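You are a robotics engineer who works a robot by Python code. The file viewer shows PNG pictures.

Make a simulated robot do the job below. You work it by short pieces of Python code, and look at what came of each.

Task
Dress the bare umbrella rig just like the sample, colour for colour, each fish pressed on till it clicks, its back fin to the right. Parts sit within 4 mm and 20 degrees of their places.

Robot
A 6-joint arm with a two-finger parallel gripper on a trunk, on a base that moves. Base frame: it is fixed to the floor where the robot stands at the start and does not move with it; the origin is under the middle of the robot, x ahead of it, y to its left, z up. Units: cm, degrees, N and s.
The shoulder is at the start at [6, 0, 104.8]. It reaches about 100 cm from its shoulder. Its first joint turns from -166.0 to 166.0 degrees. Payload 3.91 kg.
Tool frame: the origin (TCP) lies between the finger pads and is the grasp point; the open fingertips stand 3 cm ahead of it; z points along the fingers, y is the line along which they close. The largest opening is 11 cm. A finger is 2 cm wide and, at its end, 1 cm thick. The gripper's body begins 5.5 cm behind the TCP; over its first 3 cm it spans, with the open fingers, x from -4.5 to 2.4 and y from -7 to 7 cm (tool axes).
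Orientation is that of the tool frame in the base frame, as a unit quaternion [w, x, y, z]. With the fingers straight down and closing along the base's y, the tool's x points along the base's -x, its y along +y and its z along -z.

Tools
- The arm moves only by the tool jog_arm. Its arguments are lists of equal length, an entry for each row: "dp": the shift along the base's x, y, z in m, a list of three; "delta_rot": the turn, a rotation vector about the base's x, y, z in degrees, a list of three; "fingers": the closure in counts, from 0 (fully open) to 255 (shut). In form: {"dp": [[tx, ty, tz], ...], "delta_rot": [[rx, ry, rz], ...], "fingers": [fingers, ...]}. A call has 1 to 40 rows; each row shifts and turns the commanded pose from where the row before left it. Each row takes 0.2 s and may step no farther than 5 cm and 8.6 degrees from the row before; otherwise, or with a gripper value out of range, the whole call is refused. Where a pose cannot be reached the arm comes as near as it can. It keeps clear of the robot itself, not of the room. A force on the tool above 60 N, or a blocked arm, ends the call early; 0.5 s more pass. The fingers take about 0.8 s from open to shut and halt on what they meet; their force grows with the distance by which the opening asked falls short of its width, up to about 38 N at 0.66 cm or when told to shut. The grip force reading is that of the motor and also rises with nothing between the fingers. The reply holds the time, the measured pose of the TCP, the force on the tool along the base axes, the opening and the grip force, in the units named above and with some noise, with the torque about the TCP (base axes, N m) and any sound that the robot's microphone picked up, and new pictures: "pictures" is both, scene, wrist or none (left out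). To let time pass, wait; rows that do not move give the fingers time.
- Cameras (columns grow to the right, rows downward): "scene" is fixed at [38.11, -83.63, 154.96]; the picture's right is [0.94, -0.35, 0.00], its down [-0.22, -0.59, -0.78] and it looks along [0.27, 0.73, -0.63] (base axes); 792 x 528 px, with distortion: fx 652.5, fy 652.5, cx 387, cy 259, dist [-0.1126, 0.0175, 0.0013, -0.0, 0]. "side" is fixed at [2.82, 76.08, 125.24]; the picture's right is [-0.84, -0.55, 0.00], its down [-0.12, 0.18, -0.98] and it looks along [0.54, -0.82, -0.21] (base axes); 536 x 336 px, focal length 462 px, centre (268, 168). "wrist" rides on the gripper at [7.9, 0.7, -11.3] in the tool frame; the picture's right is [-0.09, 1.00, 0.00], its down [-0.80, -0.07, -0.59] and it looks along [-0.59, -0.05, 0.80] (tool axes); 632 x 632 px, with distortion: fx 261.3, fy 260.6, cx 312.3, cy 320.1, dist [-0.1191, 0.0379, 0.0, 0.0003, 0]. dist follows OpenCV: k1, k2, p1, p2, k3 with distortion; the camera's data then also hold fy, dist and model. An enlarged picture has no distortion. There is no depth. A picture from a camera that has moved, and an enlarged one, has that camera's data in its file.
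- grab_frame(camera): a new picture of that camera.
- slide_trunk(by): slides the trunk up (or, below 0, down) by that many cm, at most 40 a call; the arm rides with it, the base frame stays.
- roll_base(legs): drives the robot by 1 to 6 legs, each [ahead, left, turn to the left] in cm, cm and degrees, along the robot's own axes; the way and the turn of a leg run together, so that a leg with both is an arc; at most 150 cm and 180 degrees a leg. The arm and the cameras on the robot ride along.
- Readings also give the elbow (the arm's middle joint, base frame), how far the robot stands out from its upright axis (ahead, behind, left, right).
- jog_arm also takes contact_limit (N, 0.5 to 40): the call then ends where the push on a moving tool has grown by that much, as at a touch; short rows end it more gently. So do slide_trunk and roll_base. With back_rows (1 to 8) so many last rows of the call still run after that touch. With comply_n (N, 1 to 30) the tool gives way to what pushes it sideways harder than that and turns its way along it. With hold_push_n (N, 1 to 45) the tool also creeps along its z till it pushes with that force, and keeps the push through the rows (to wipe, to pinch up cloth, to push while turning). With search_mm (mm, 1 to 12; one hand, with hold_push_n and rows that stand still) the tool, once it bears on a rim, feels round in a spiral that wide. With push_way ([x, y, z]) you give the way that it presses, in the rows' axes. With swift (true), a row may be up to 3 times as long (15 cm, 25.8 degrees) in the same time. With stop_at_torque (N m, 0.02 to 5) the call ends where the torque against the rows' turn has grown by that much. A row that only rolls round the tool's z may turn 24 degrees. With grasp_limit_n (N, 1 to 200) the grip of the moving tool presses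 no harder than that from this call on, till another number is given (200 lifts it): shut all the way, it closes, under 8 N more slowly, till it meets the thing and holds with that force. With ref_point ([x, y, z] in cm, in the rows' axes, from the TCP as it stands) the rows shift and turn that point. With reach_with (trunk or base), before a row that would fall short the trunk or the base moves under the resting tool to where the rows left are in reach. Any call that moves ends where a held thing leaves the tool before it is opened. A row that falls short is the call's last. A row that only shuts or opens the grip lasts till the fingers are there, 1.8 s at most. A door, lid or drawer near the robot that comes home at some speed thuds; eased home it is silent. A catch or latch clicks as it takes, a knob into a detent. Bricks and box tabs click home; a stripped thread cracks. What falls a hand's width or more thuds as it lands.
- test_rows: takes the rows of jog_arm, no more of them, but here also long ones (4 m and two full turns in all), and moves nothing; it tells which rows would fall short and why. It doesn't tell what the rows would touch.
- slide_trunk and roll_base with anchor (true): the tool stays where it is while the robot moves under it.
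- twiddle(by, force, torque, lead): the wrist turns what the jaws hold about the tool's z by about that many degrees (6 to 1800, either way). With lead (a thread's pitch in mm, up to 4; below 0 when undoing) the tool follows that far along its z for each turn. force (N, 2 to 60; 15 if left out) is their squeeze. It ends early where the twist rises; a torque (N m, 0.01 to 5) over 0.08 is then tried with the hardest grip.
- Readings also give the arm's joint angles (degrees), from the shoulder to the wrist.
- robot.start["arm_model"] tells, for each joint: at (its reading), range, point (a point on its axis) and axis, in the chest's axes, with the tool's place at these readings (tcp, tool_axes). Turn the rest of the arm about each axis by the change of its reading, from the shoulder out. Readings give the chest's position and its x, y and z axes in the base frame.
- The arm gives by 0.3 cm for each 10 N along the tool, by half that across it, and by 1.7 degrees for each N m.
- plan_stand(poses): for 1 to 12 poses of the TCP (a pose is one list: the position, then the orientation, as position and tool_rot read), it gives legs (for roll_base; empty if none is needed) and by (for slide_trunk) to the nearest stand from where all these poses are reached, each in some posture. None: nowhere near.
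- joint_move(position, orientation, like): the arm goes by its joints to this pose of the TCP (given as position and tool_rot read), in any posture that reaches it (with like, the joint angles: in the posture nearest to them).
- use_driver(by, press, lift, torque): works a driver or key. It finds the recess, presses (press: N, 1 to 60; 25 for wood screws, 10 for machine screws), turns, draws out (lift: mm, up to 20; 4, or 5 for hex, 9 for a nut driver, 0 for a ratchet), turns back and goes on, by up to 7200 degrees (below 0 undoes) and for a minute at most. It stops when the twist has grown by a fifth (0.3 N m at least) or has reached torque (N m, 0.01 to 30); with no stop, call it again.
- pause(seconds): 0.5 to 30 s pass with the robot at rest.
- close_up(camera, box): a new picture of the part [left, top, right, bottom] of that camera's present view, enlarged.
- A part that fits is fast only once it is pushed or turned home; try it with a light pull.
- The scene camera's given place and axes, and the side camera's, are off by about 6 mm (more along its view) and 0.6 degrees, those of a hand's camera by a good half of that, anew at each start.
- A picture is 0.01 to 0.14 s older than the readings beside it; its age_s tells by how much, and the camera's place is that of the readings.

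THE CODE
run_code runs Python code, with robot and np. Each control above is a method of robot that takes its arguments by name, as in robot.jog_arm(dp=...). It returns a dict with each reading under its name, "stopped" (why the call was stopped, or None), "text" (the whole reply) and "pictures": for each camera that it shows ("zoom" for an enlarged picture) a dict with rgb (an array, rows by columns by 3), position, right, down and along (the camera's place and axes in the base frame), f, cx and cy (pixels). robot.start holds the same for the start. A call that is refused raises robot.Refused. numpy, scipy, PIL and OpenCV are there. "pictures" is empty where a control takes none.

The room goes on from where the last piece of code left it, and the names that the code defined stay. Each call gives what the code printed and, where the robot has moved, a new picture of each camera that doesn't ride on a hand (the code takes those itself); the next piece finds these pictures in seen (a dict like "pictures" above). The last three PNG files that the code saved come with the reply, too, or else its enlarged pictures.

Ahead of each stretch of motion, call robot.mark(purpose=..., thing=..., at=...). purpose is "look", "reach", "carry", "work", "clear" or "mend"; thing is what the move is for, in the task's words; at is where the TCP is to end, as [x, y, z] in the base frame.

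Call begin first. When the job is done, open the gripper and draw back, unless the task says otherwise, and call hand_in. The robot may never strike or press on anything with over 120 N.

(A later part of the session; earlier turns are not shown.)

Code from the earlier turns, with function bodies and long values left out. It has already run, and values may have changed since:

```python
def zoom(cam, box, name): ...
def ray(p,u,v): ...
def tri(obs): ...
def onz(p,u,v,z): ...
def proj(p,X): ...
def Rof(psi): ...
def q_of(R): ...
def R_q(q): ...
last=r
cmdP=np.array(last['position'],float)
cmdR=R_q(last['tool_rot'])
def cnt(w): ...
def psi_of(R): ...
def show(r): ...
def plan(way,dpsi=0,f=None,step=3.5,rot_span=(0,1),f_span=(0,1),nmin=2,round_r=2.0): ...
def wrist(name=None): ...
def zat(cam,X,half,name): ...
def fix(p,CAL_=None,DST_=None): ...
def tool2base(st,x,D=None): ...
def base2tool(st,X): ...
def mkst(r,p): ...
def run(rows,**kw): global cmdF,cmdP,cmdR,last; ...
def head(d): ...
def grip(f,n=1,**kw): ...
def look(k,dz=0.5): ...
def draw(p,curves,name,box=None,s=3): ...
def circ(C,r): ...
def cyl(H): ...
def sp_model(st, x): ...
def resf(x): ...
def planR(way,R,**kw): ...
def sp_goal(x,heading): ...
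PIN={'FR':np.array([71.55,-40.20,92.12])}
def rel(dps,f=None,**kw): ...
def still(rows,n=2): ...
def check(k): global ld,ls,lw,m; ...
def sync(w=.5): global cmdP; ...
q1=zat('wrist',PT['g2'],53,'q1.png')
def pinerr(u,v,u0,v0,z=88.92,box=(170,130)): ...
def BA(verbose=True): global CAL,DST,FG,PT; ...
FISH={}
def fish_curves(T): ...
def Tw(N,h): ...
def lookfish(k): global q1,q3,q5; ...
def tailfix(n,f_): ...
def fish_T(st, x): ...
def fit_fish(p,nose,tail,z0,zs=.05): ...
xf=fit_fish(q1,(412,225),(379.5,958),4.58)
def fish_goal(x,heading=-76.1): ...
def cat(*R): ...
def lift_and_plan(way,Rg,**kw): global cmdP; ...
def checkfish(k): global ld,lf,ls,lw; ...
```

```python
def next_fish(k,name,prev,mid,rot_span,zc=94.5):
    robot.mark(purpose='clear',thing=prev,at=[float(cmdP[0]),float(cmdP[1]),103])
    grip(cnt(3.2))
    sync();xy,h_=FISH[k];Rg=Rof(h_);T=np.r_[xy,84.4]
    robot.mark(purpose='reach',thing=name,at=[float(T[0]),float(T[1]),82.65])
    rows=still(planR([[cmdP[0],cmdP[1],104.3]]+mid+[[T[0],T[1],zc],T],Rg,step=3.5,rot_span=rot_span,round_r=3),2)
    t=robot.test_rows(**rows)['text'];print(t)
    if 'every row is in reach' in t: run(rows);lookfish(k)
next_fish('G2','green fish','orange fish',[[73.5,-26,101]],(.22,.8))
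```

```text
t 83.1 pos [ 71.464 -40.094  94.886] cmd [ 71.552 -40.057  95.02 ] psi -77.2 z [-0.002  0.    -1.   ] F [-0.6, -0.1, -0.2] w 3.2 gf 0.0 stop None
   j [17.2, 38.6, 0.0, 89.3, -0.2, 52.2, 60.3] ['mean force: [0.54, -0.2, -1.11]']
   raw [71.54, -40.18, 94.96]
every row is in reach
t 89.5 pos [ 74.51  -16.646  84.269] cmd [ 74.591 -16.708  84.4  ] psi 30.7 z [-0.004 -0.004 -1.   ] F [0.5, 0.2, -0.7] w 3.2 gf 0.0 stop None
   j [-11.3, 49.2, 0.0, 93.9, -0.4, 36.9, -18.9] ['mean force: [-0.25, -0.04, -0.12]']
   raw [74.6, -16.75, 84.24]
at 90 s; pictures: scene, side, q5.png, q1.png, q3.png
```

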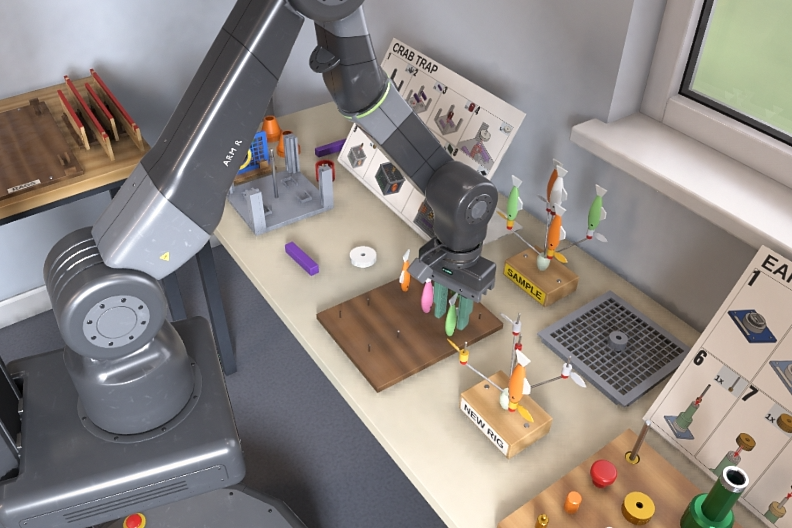

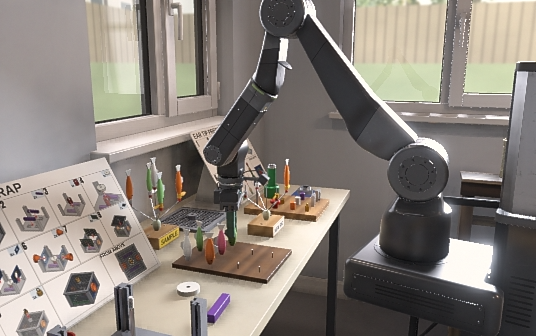

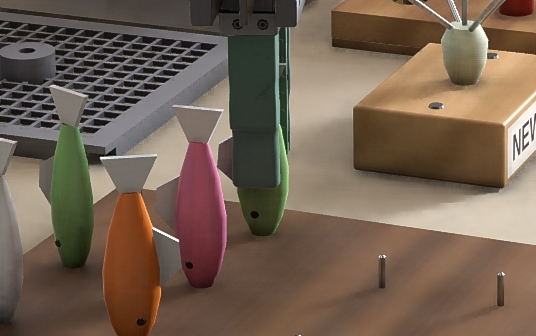

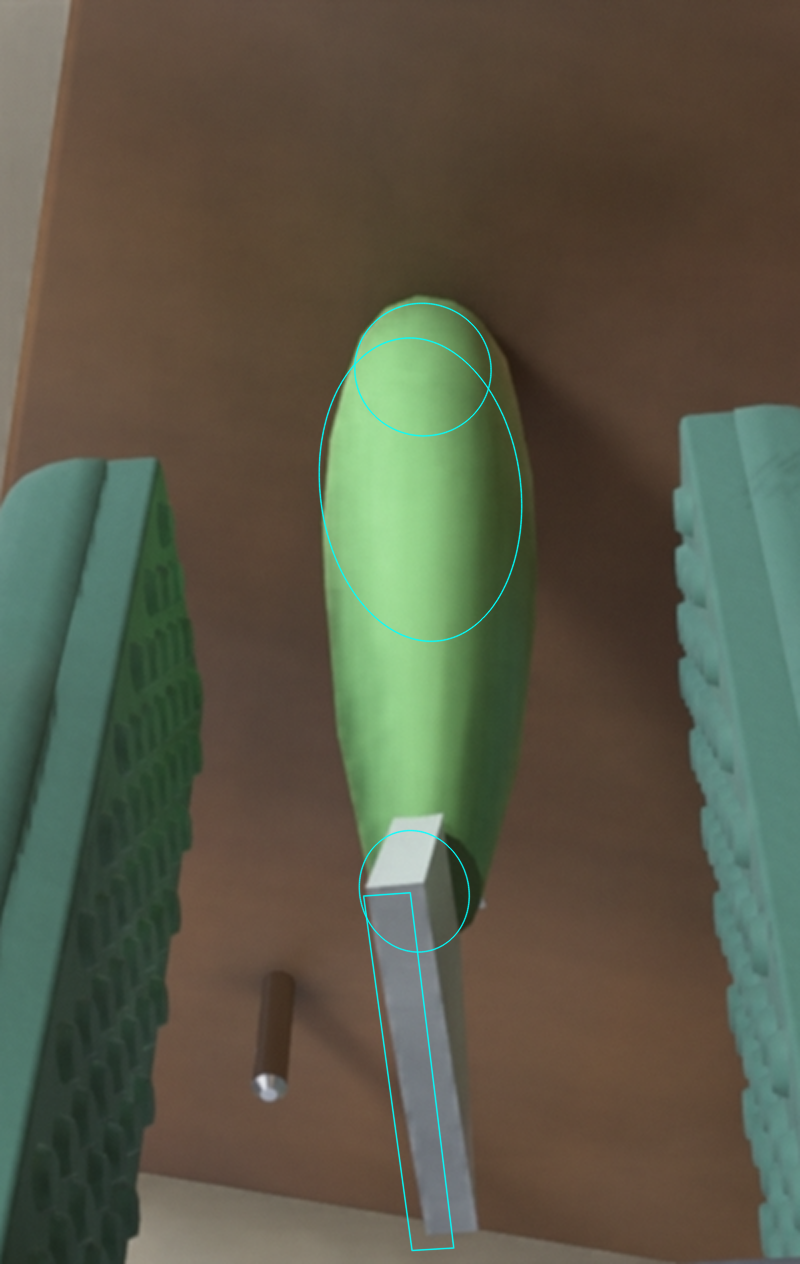

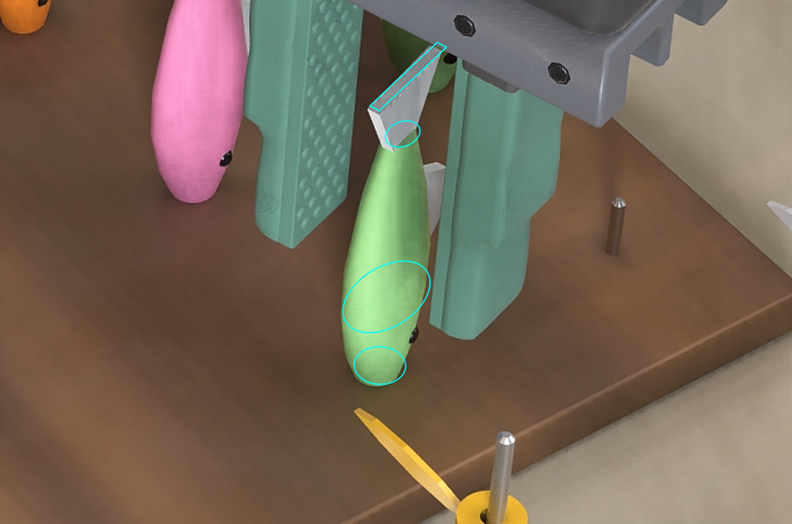

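```python
def take(k,n,f_):
    d,dpsi=tailfix(n,f_);sync(1)
    run(still(plan([cmdP+[d[0],d[1],-.7],cmdP+d],dpsi=dpsi,step=.8,nmin=4),1))
    grip(255,grasp_limit_n=35);lookfish(k)
take('G2',(395,885),(452,1232))
```

```text
tail [ 74.462 -16.692  86.275] 2.288834941318097 32.60492940081018 d [-0.04  -0.037 -1.605] dpsi 1.8877733638103962
t 90.6 pos [ 74.624 -16.628  82.723] cmd [ 74.514 -16.736  82.65 ] psi 32.5 z [-0.004 -0.001 -1.   ] F [0.3, 0.3, -1.2] w 3.2 gf 0.0 stop None
   j [-11.2, 51.1, 0.0, 93.7, 0.1, 35.2, -21.1] []
   raw [74.54, -16.76, 82.63]
t 91.4 pos [ 74.613 -16.827  82.643] cmd [ 74.514 -16.736  82.65 ] psi 32.4 z [-0.004 -0.    -1.   ] F [-0.5, 0.0, 0.7] w 1.28 gf 38.1 stop None
   j [-11.2, 51.2, 0.0, 93.7, 0.1, 35.1, -21.2] ['mean force: [-0.24, 0.14, -0.29]']
   raw [74.6, -16.72, 82.59]
at 91 s; pictures: scene, side, q5.png, q1.png, q3.png
```

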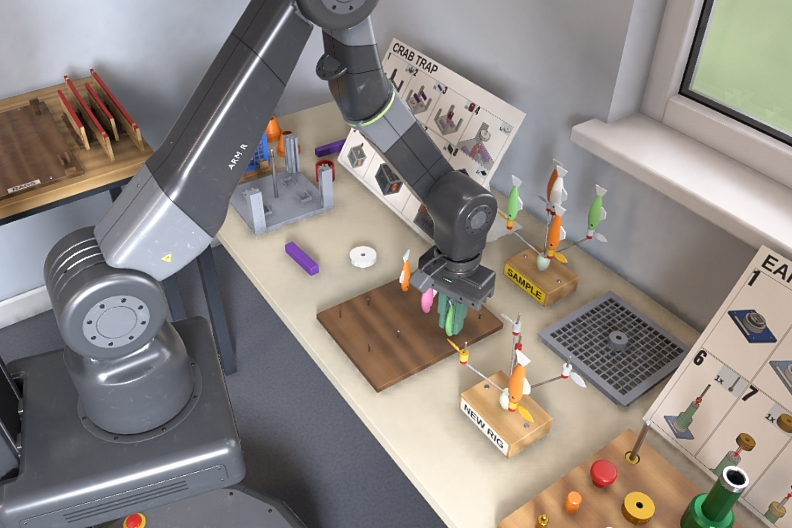

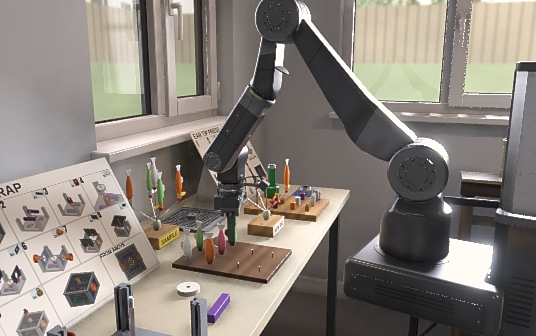

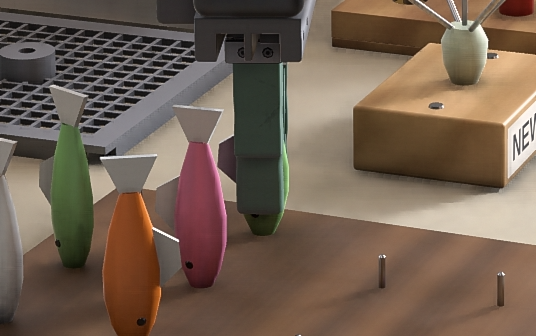

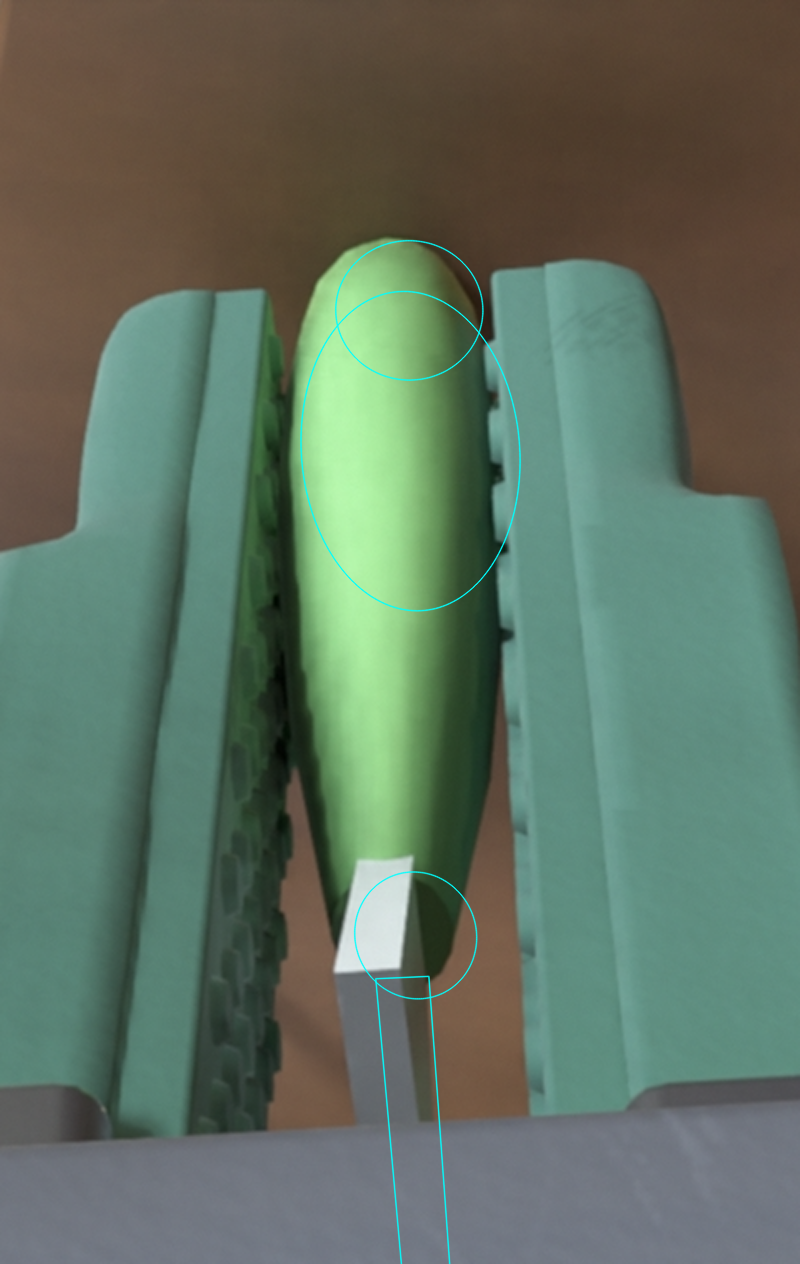

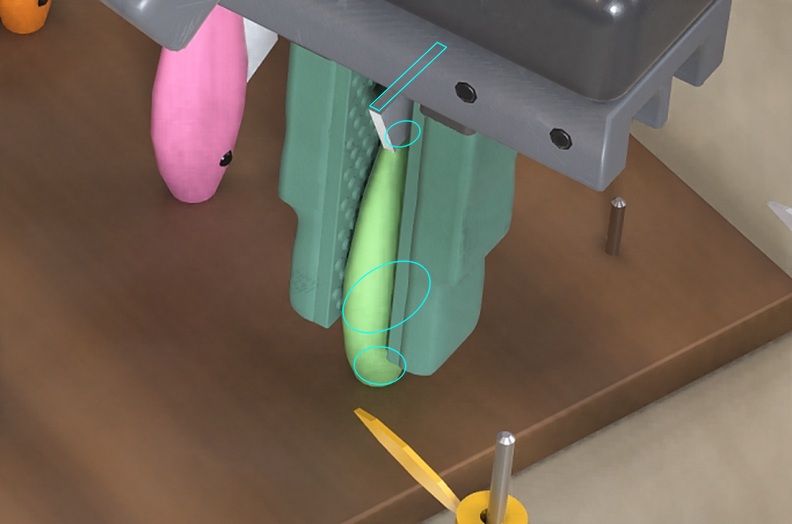

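```python
def carry_fish(k,name,nose,tail,mid,zc=101.5,rot_span=(.2,.9),z1=99):
    global xf
    xf=fit_fish(q1,nose,tail,(last['position'][2]+last['raw'][2])/2-78.17)
    x_=xf.copy();x_[3]=0;Rg=fish_goal(x_);T=PIN[k]+[0,0,1.5]-Rg.apply(xf[:3])
    sync()
    robot.mark(purpose='carry',thing=name,at=[float(T[0]),float(T[1]),float(T[2]-3.5)])
    run(lift_and_plan([[cmdP[0],cmdP[1],z1]]+mid+[[T[0],T[1],zc],T],Rg,step=3.5,rot_span=rot_span,round_r=3))
    checkfish(k)
carry_fish('BR','green fish',(388,238),(367,971),[[77.2,-25.5,101.5]])
```

```text
fish in hand [-0.009 -0.022  4.444 -0.568 -1.718] [-0.033  0.669  0.001  0.001 -0.054 -0.717]
t 97.8 pos [ 80.787 -37.776  97.951] cmd [ 80.913 -37.892  98.045] psi -74.4 z [-0.004  0.002 -1.   ] F [-0.7, -0.9, -0.2] w 1.28 gf 38.4 stop None
   j [12.3, 43.9, 0.0, 72.7, -0.1, 63.4, 62.4] ['mean force: [0.29, 0.21, -0.03]']
   raw [80.81, -37.8, 98.04]
nose [ 80.75  -37.783  93.508] axis [0.002 0.008 1.   ] pin [ 80.895 -37.906  92.102]
at 98 s; pictures: scene, side, ld.png, lw.png, ls.png
```

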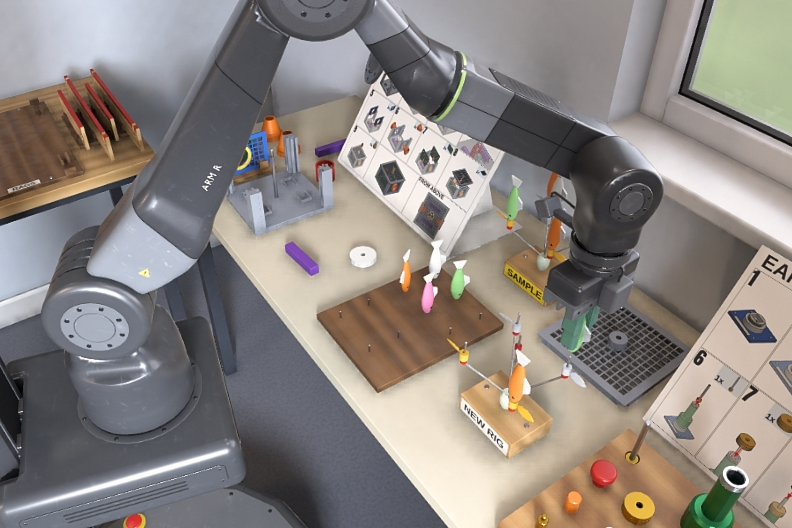

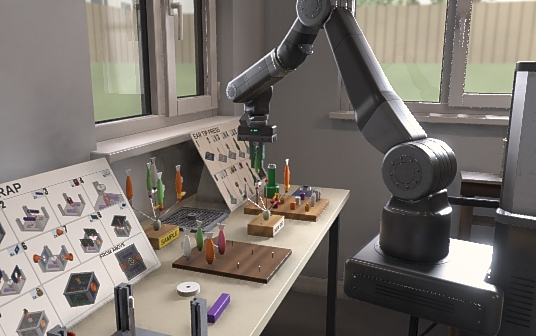

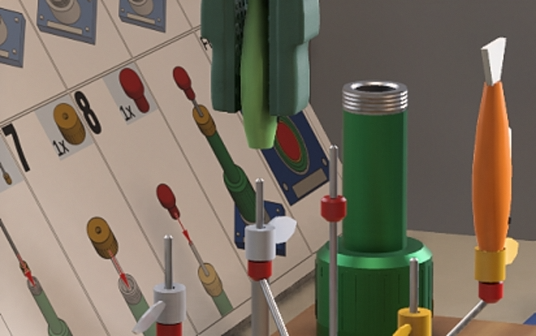

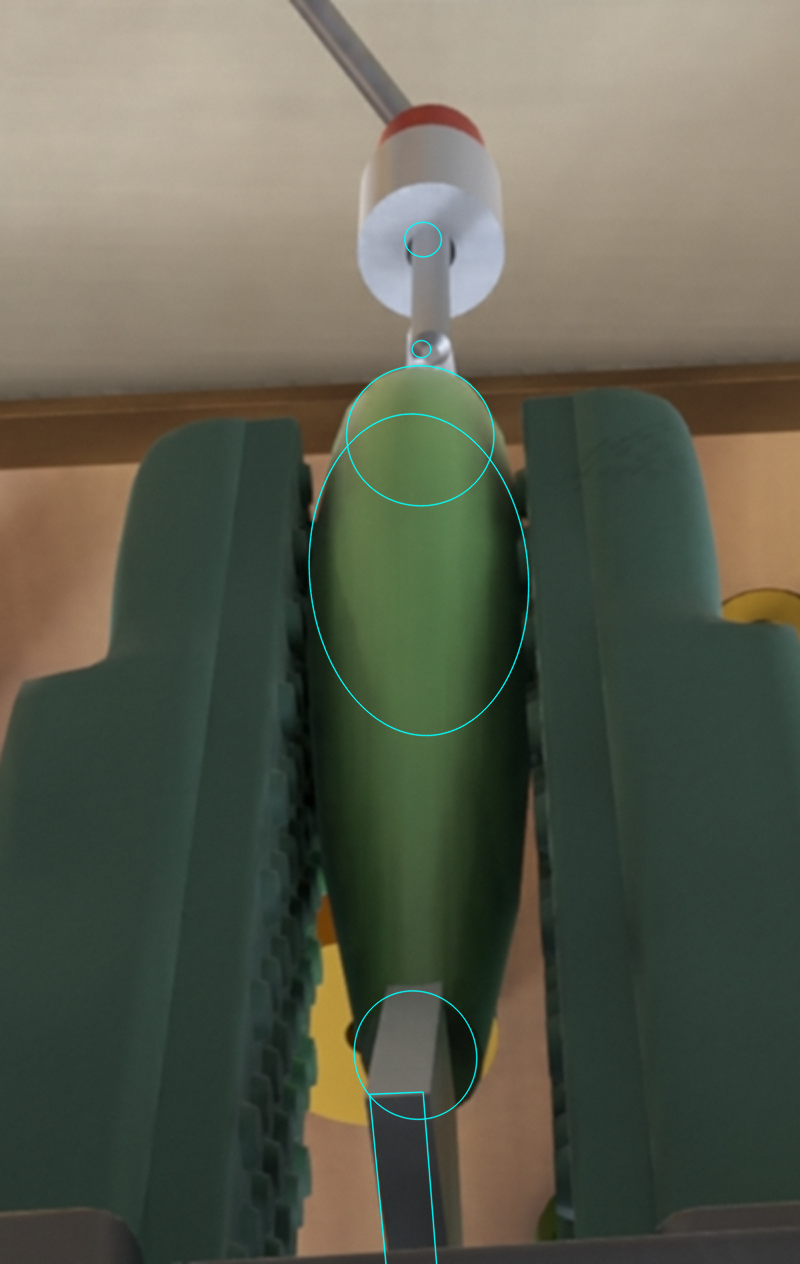

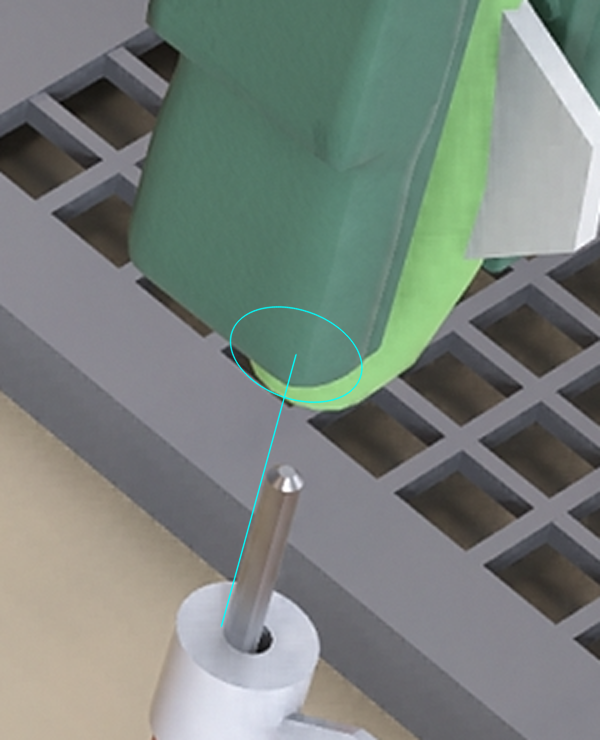

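```python
def press_fish(k,name,dx,dy):
    sync(1);D=cmdP[2]-xf[2]-(PIN[k][2]-1.95)+.12
    robot.mark(purpose='work',thing=name,at=[float(cmdP[0]),float(cmdP[1]),float(cmdP[2]-D)])
    w_=np.array([.45,.45,.4,.25,.25,.3,.4,.4,.35,.25,.12]);w_=w_*D/w_.sum()
    dps=[np.array([0,0,-v]) for v in w_];dps[0]=dps[0]+cmdR.apply([dx,dy,0])
    return rel(dps+[[0,0,0]]*2,contact_limit=14)
def pull_fish(fz):
    up=(fz+3.2)/22
    return rel([[0,0,up*.6],[0,0,up*.4],[0,0,0],[0,0,0]])
r=press_fish('BR','green fish',-.01,.065); print(r.keys())
checkfish('BR')
```

```text
t 100.6 pos [ 80.953 -37.757  94.622] cmd [ 80.864 -37.78   94.475] psi -74.3 z [ 0.001  0.001 -1.   ] F [0.1, -0.9, 1.9] w 1.28 gf 38.1 stop None
   j [12.3, 46.6, 0.0, 74.1, 0.1, 59.2, 62.2] ['mean force: [-0.13, -0.84, 1.89]', 'heard: snap']
   raw [80.99, -37.81, 94.66]
dict_keys(['stopped', 'text', 'time', 'position', 'tool_rot', 'contact_force', 'mean force', 'torque', 'gripper_width', 'grip_force', 'joint angles', 'elbow', "joints allow a turn about the tool's z of", 'trunk travel left (down, up)', 'robot x, y, heading', 'stands out', 'chest position', 'chest axes', 'heard', 'pictures', 'raw'])
nose [ 80.94  -37.767  90.178] axis [-0.004  0.008  1.   ] pin [ 80.895 -37.906  92.102]
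at 101 s; pictures: scene, side, ld.png, lw.png, ls.png
```

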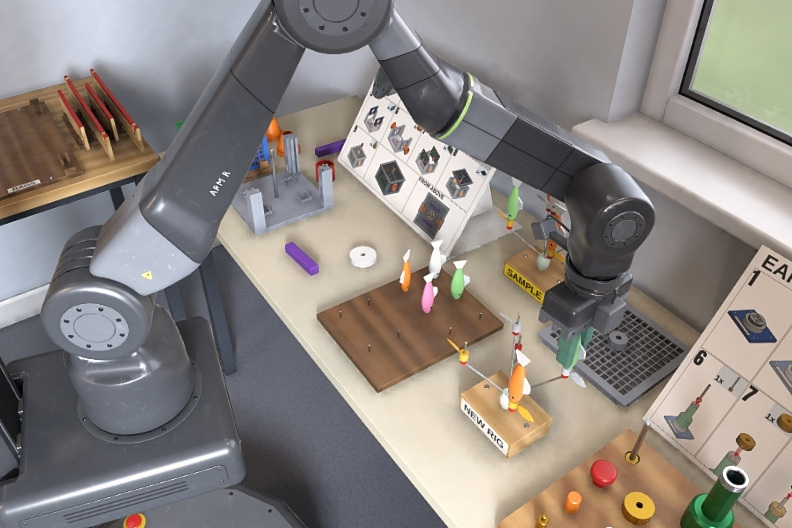

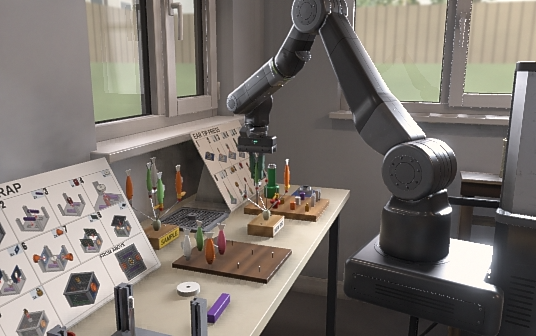

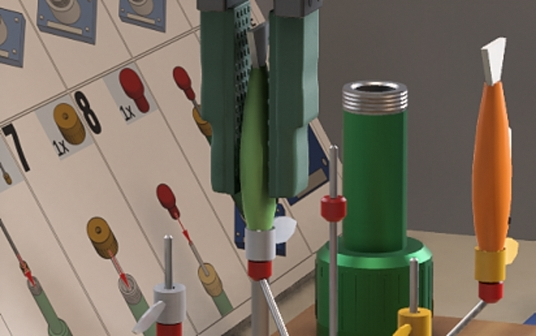

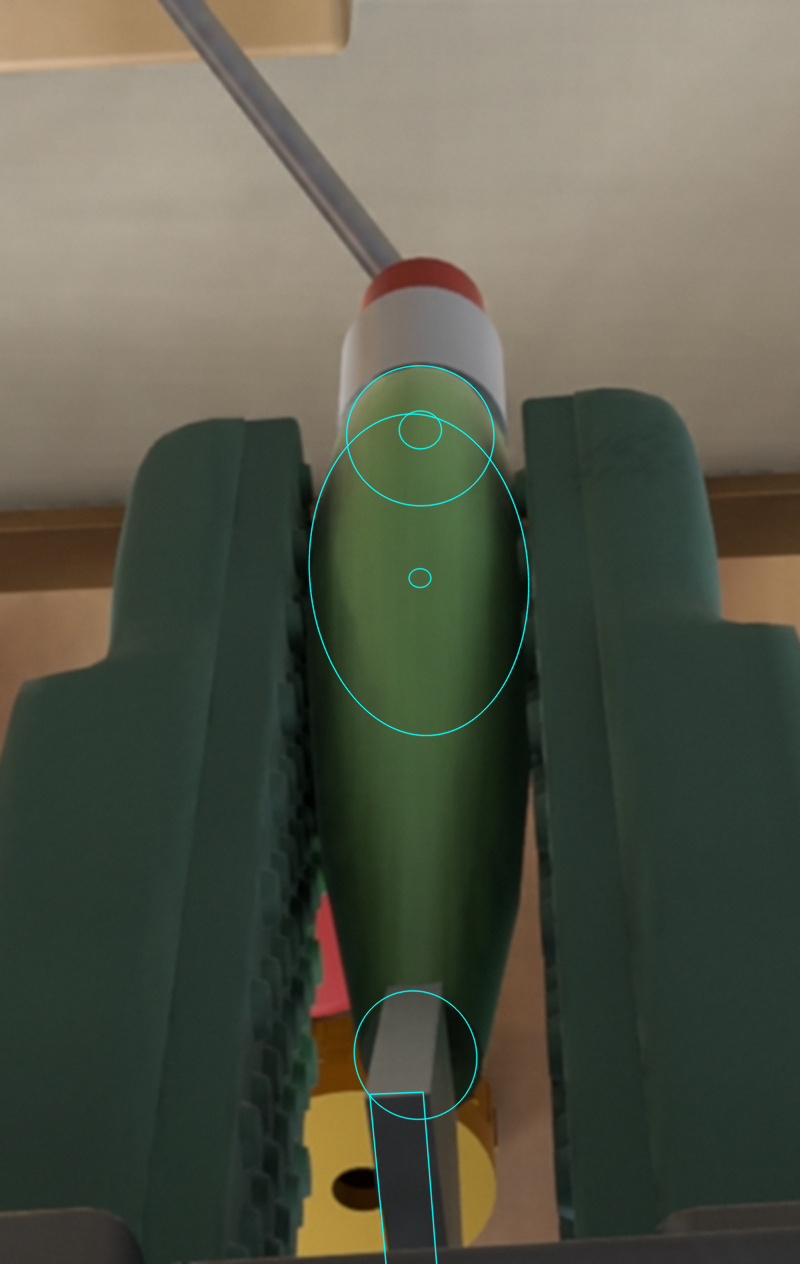

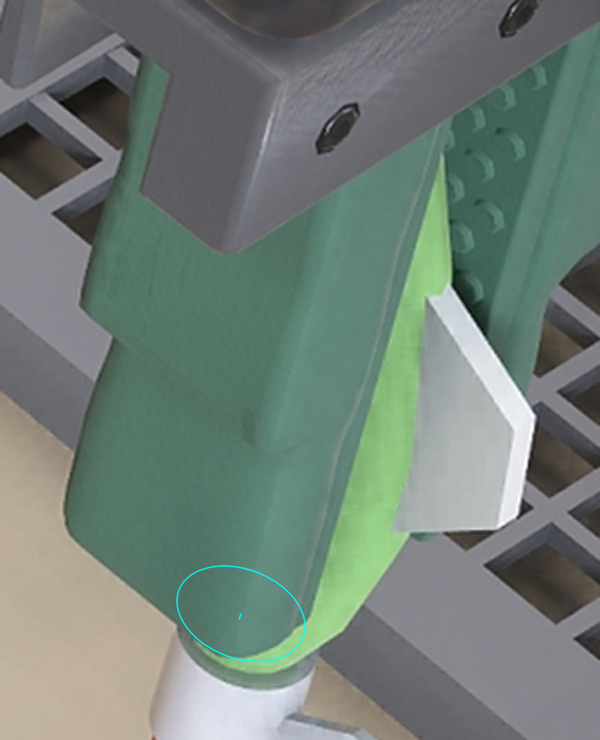

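```python
r=pull_fish(r['mean force'][2])
```

```text
t 101.5 pos [ 80.951 -37.754  94.62 ] cmd [ 80.864 -37.78   94.707] psi -74.3 z [ 0.001  0.001 -1.   ] F [-0.4, -0.8, -0.6] w 1.28 gf 38.2 stop None
   j [12.3, 46.5, 0.0, 74.1, 0.1, 59.3, 62.2] ['mean force: [-0.04, 0.0, -0.13]']
   raw [80.99, -37.81, 94.66]
at 102 s; pictures: scene, side
```

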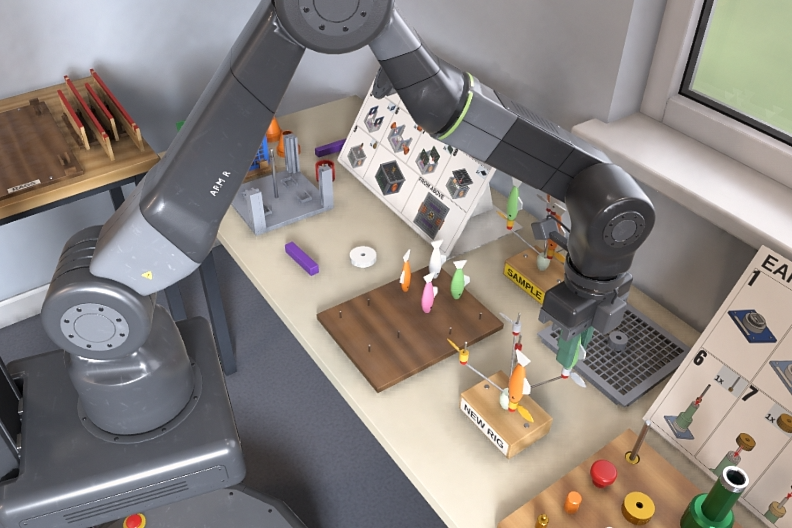

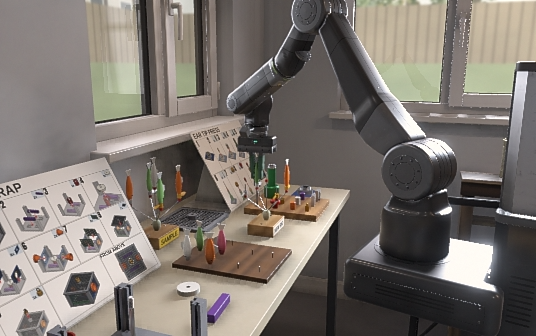

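```python
def pull_fish(fz):
    up=(fz+3.2)/24+.15
    return rel([[0,0,up*.6],[0,0,up*.4],[0,0,0],[0,0,0]])
r=rel([[0,0,.16],[0,0,0],[0,0,0]])
if r['mean force'][2]<-1.5 and not r.get('heard'):
    next_fish('G1','green fish','green fish',[[80.3,-26,101.5]],(.2,.75))
```

```text
t 102.2 pos [ 80.747 -37.717  94.951] cmd [ 80.864 -37.78   94.867] psi -74.4 z [-0.002  0.001 -1.   ] F [0.8, 0.1, 0.2] w 1.28 gf 38.3 stop None
   j [12.3, 46.4, 0.0, 74.0, -0.1, 59.7, 62.3] ['mean force: [-0.19, -0.35, -1.9]', 'heard: pop']
   raw [81.01, -37.96, 95.09]
at 102 s; pictures: scene, side
```

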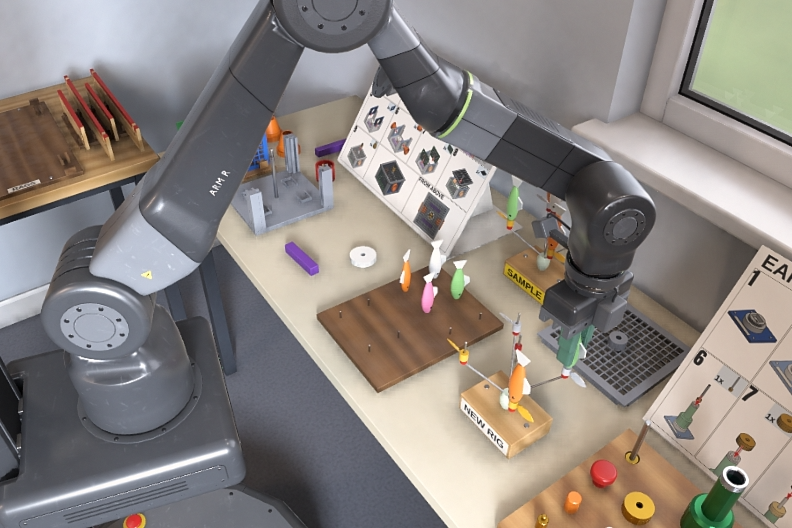

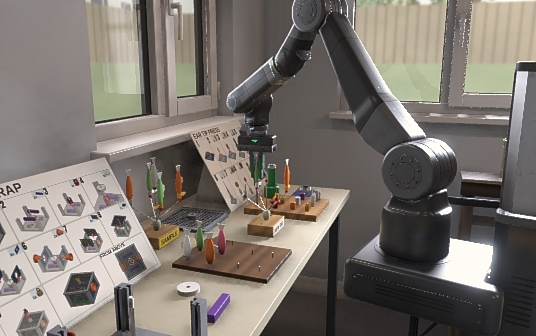

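```python
robot.mark(purpose='mend',thing='green fish',at=[80.9,-37.8,94.6])
rel([[0,0,.45],[0,0,.45]])
r=rel([[0,0,-.4],[0,0,-.4],[0,0,-.3],[0,0,-.25],[0,0,-.16],[0,0,0],[0,0,0]],contact_limit=16)
checkfish('BR')
```

```text
t 103.0 pos [ 80.924 -37.846  95.846] cmd [ 80.864 -37.78   95.767] psi -74.3 z [-0.002  0.001 -1.   ] F [1.8, -0.5, -0.7] w 1.28 gf 38.6 stop None
   j [12.3, 45.6, 0.0, 73.8, -0.1, 60.6, 62.4] []
   raw [80.85, -37.88, 95.76]
t 104.6 pos [ 80.856 -37.835  94.6  ] cmd [ 80.864 -37.78   94.257] psi -74.3 z [-0.001  0.002 -1.   ] F [-1.7, 0.0, 7.7] w 1.28 gf 37.8 stop None
   j [12.3, 46.7, 0.0, 74.0, 0.1, 59.3, 62.2] ['mean force: [-1.9, -0.05, 7.74]', 'heard: snap']
   raw [80.9, -37.87, 94.62]
nose [ 80.832 -37.839  90.156] axis [-0.001  0.007  1.   ] pin [ 80.895 -37.906  92.102]
at 105 s; pictures: scene, side, ld.png, lw.png, ls.png
```

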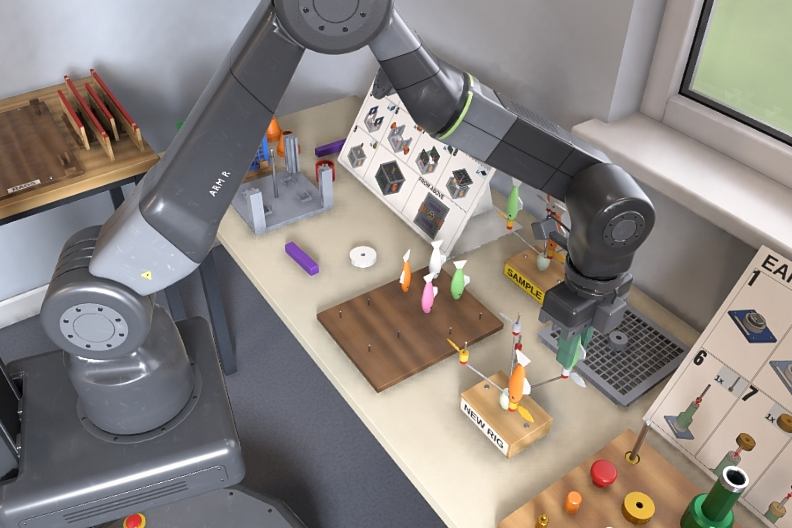

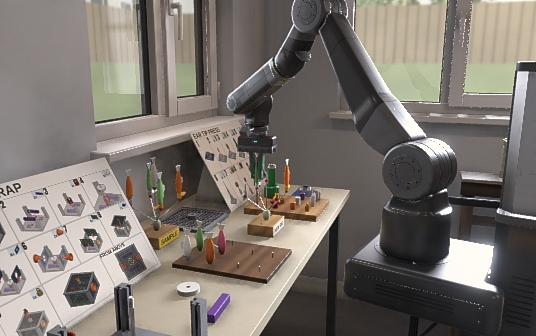

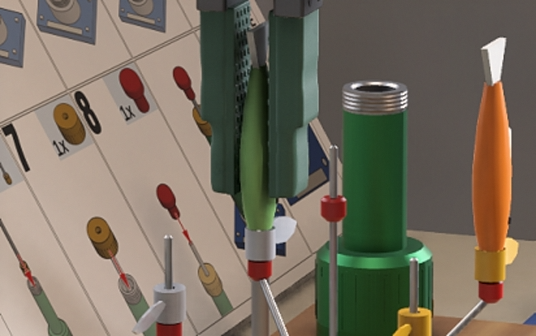

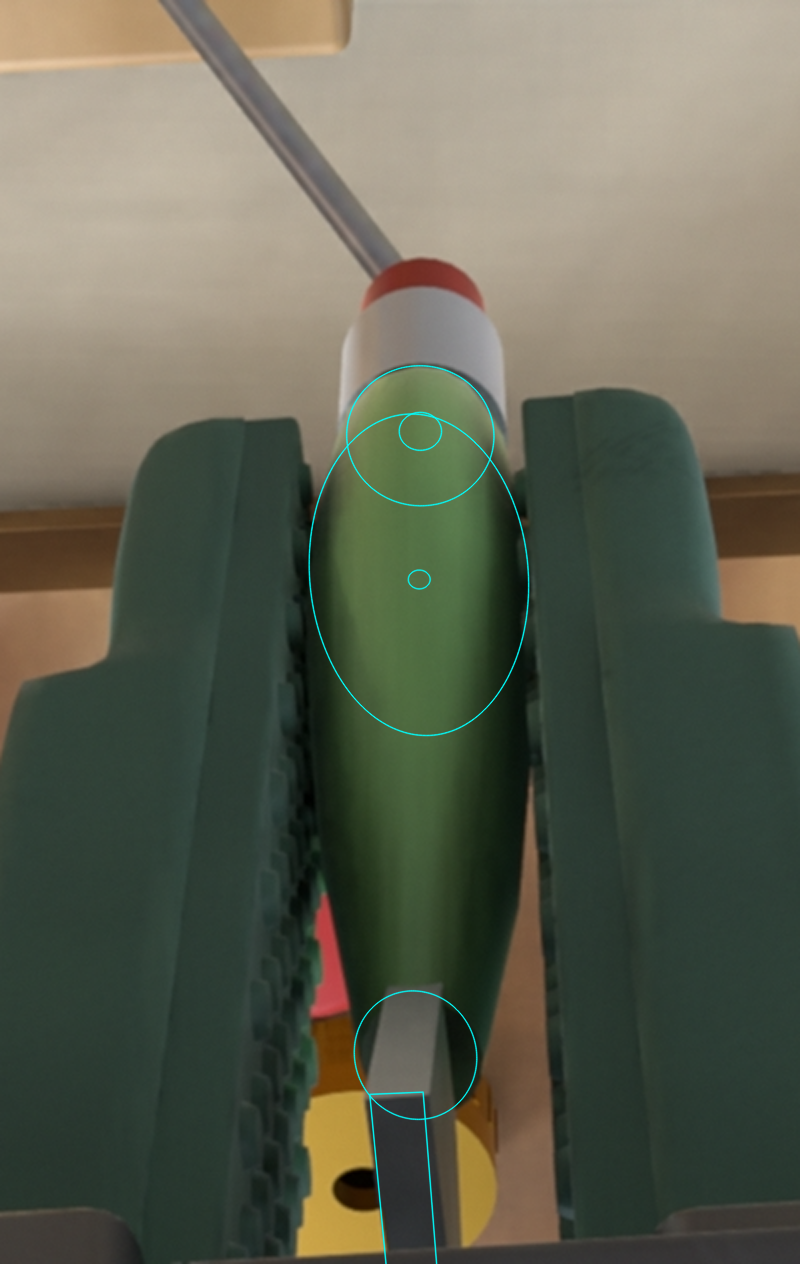

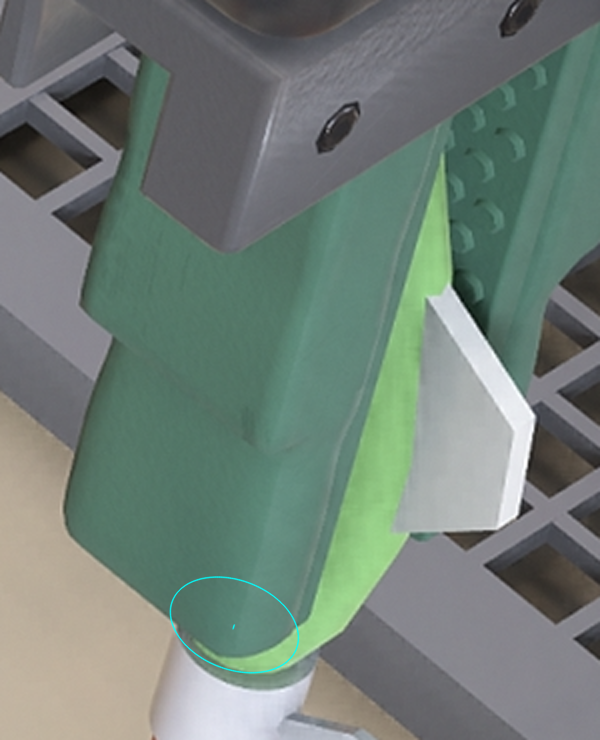

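```python
robot.mark(purpose='work',thing='green fish',at=[80.9,-37.8,94.6])
r=rel([[0,0,.3],[0,0,.15],[0,0,.07],[0,0,0],[0,0,0]])
```

```text
t 105.7 pos [ 80.851 -37.831  94.604] cmd [ 80.864 -37.78   94.777] psi -74.3 z [-0.002  0.002 -1.   ] F [-1.5, -3.0, -4.3] w 1.28 gf 38.0 stop None
   j [12.3, 46.5, 0.0, 74.2, 0.0, 59.3, 62.3] ['mean force: [-1.2, -2.4, -4.79]']
   raw [80.9, -37.86, 94.62]
at 106 s; pictures: scene, side
```

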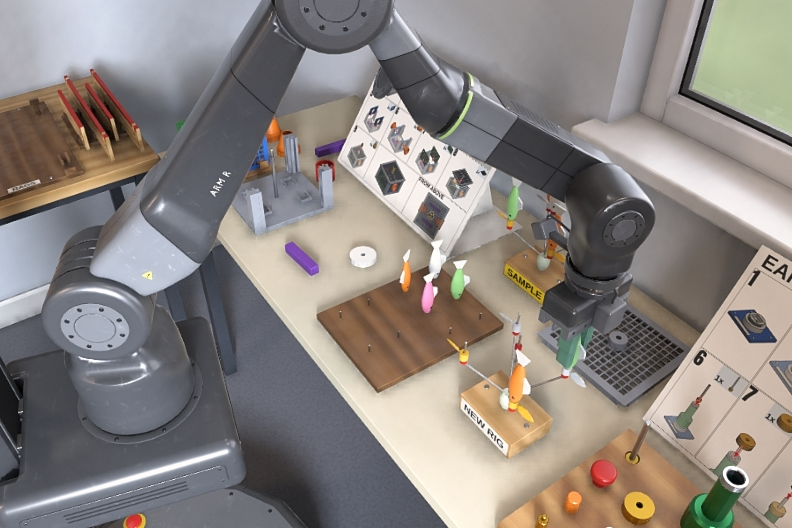

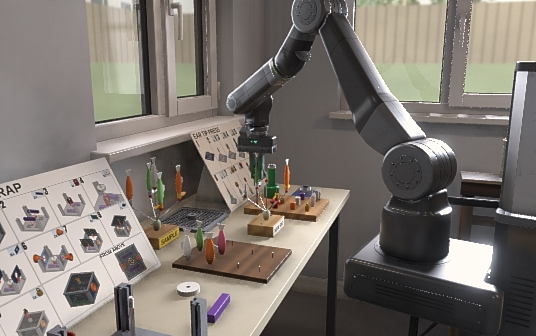

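```python
def release(prev):
    robot.mark(purpose='clear',thing=prev,at=[float(cmdP[0]),float(cmdP[1]),float(cmdP[2]+9)])
    dz=min(0,last['mean force'][2]/24)
    return rel([[0,0,dz],[0,0,0]],f=[255,cnt(3.2)])
def next_fish(k,name,prev,mid,rot_span,zc=94.5):
    r=release(prev)
    if r.get('heard'): return
    sync();xy,h_=FISH[k];Rg=Rof(h_);T=np.r_[xy,84.4]
    robot.mark(purpose='reach',thing=name,at=[float(T[0]),float(T[1]),82.65])
    rows=still(planR([[cmdP[0],cmdP[1],104.3]]+mid+[[T[0],T[1],zc],T],Rg,step=3.5,rot_span=rot_span,round_r=3),2)
    t=robot.test_rows(**rows)['text'];print(t)
    if 'every row is in reach' in t: run(rows);lookfish(k)
next_fish('G1','green fish','green fish',[[80.3,-26,101.5]],(.2,.75))
```

```text
t 106.6 pos [ 80.868 -37.826  94.63 ] cmd [ 80.864 -37.78   94.577] psi -74.2 z [-0.003  0.002 -1.   ] F [0.3, -0.4, 0.2] w 3.17 gf 0.1 stop None
   j [12.3, 46.6, 0.0, 74.1, 0.0, 59.4, 62.2] []
   raw [80.92, -37.85, 94.65]
every row is in reach
t 111.4 pos [79.39  -9.106 84.308] cmd [79.288 -9.099 84.4  ] psi -8.4 z [-0.    -0.006 -1.   ] F [-0.1, -0.4, 0.3] w 3.17 gf 0.0 stop None
   j [-18.3, 53.3, 0.0, 83.1, -0.4, 43.6, 27.2] ['mean force: [-0.11, -0.02, -0.26]']
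   raw [79.37, -9.11, 84.38]
at 111 s; pictures: scene, side, q5.png, q1.png, q3.png
```

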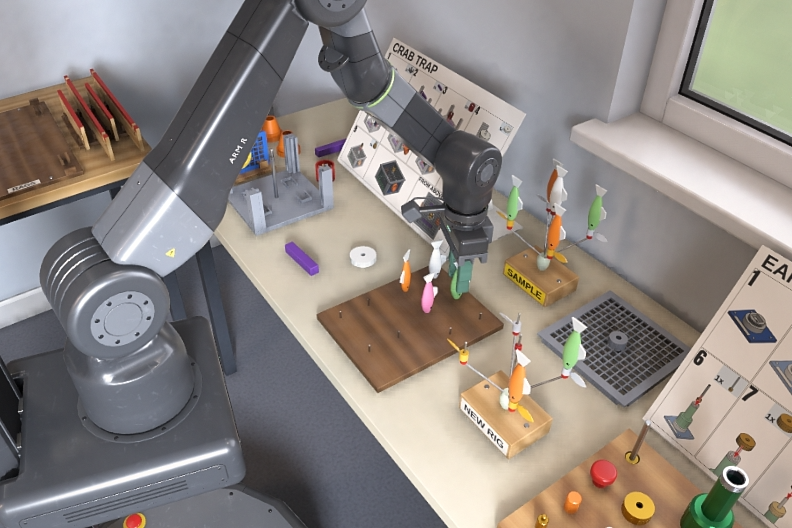

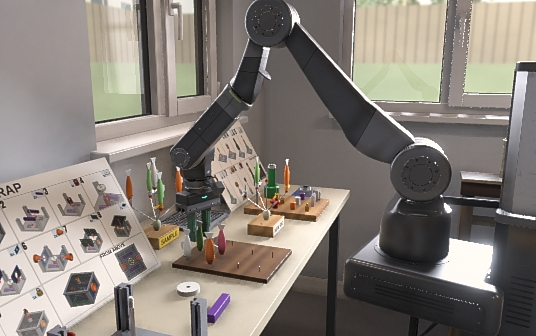

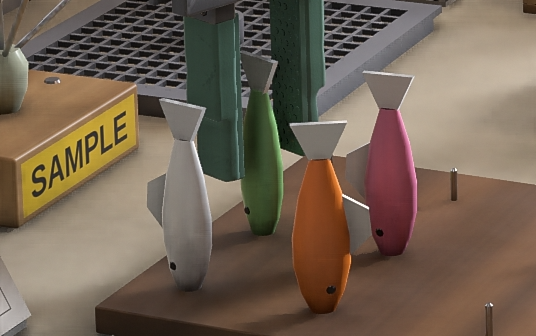

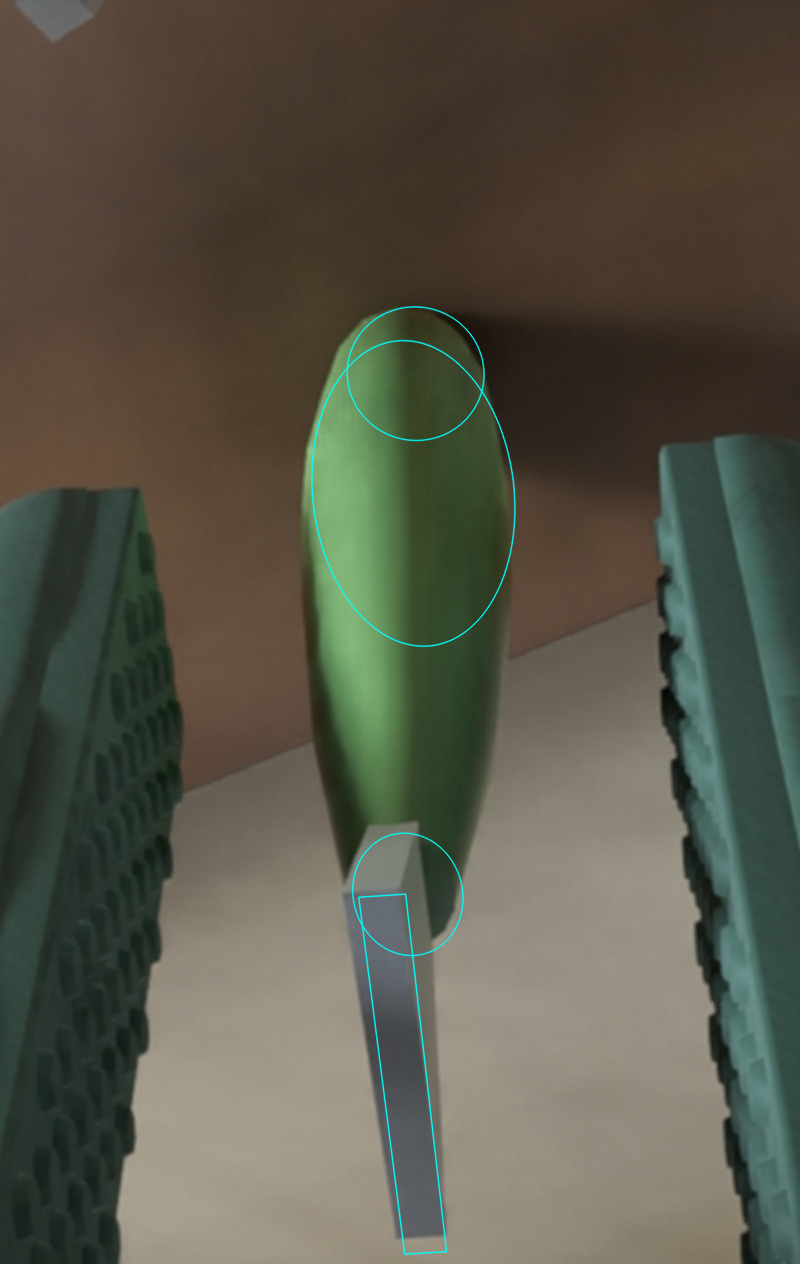

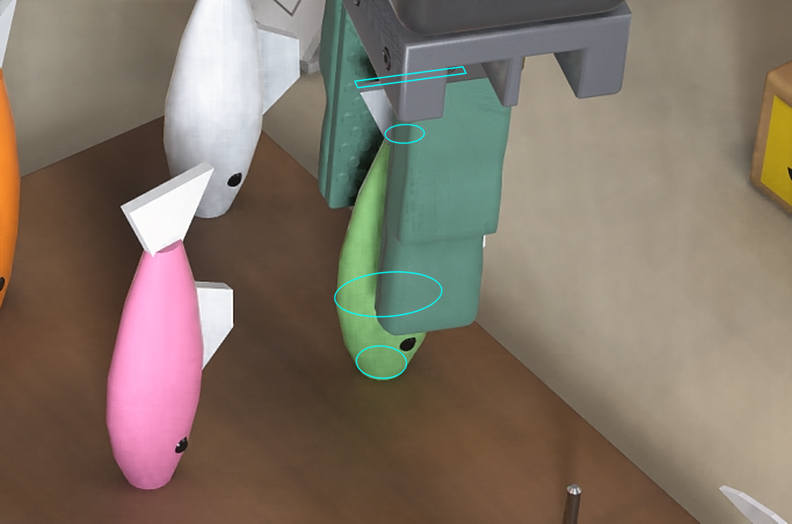

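```python
take('G1',(372,891),(421,1237))
```

```text
tail [79.235 -9.121 86.224] 2.2795326752937877 -7.59347610793753 d [-0.155 -0.004 -1.694] dpsi 0.8329898193186125
t 112.6 pos [79.249 -9.03  82.835] cmd [79.225 -9.112 82.65 ] psi -7.8 z [-0.002 -0.006 -1.   ] F [0.6, -0.4, -0.5] w 3.17 gf 0.1 stop None
   j [-18.4, 54.9, 0.0, 83.3, -0.4, 41.8, 26.9] []
   raw [79.27, -9.09, 82.78]
t 113.6 pos [79.255 -9.111 82.873] cmd [79.225 -9.112 82.65 ] psi -8.0 z [-0.     0.003 -1.   ] F [-1.1, -0.2, -0.5] w 1.27 gf 38.0 stop None
   j [-18.2, 54.9, 0.0, 83.3, 0.1, 41.6, 26.2] ['mean force: [0.11, -0.15, -0.02]']
   raw [79.33, -9.12, 82.86]
at 114 s; pictures: scene, side, q5.png, q1.png, q3.png
```

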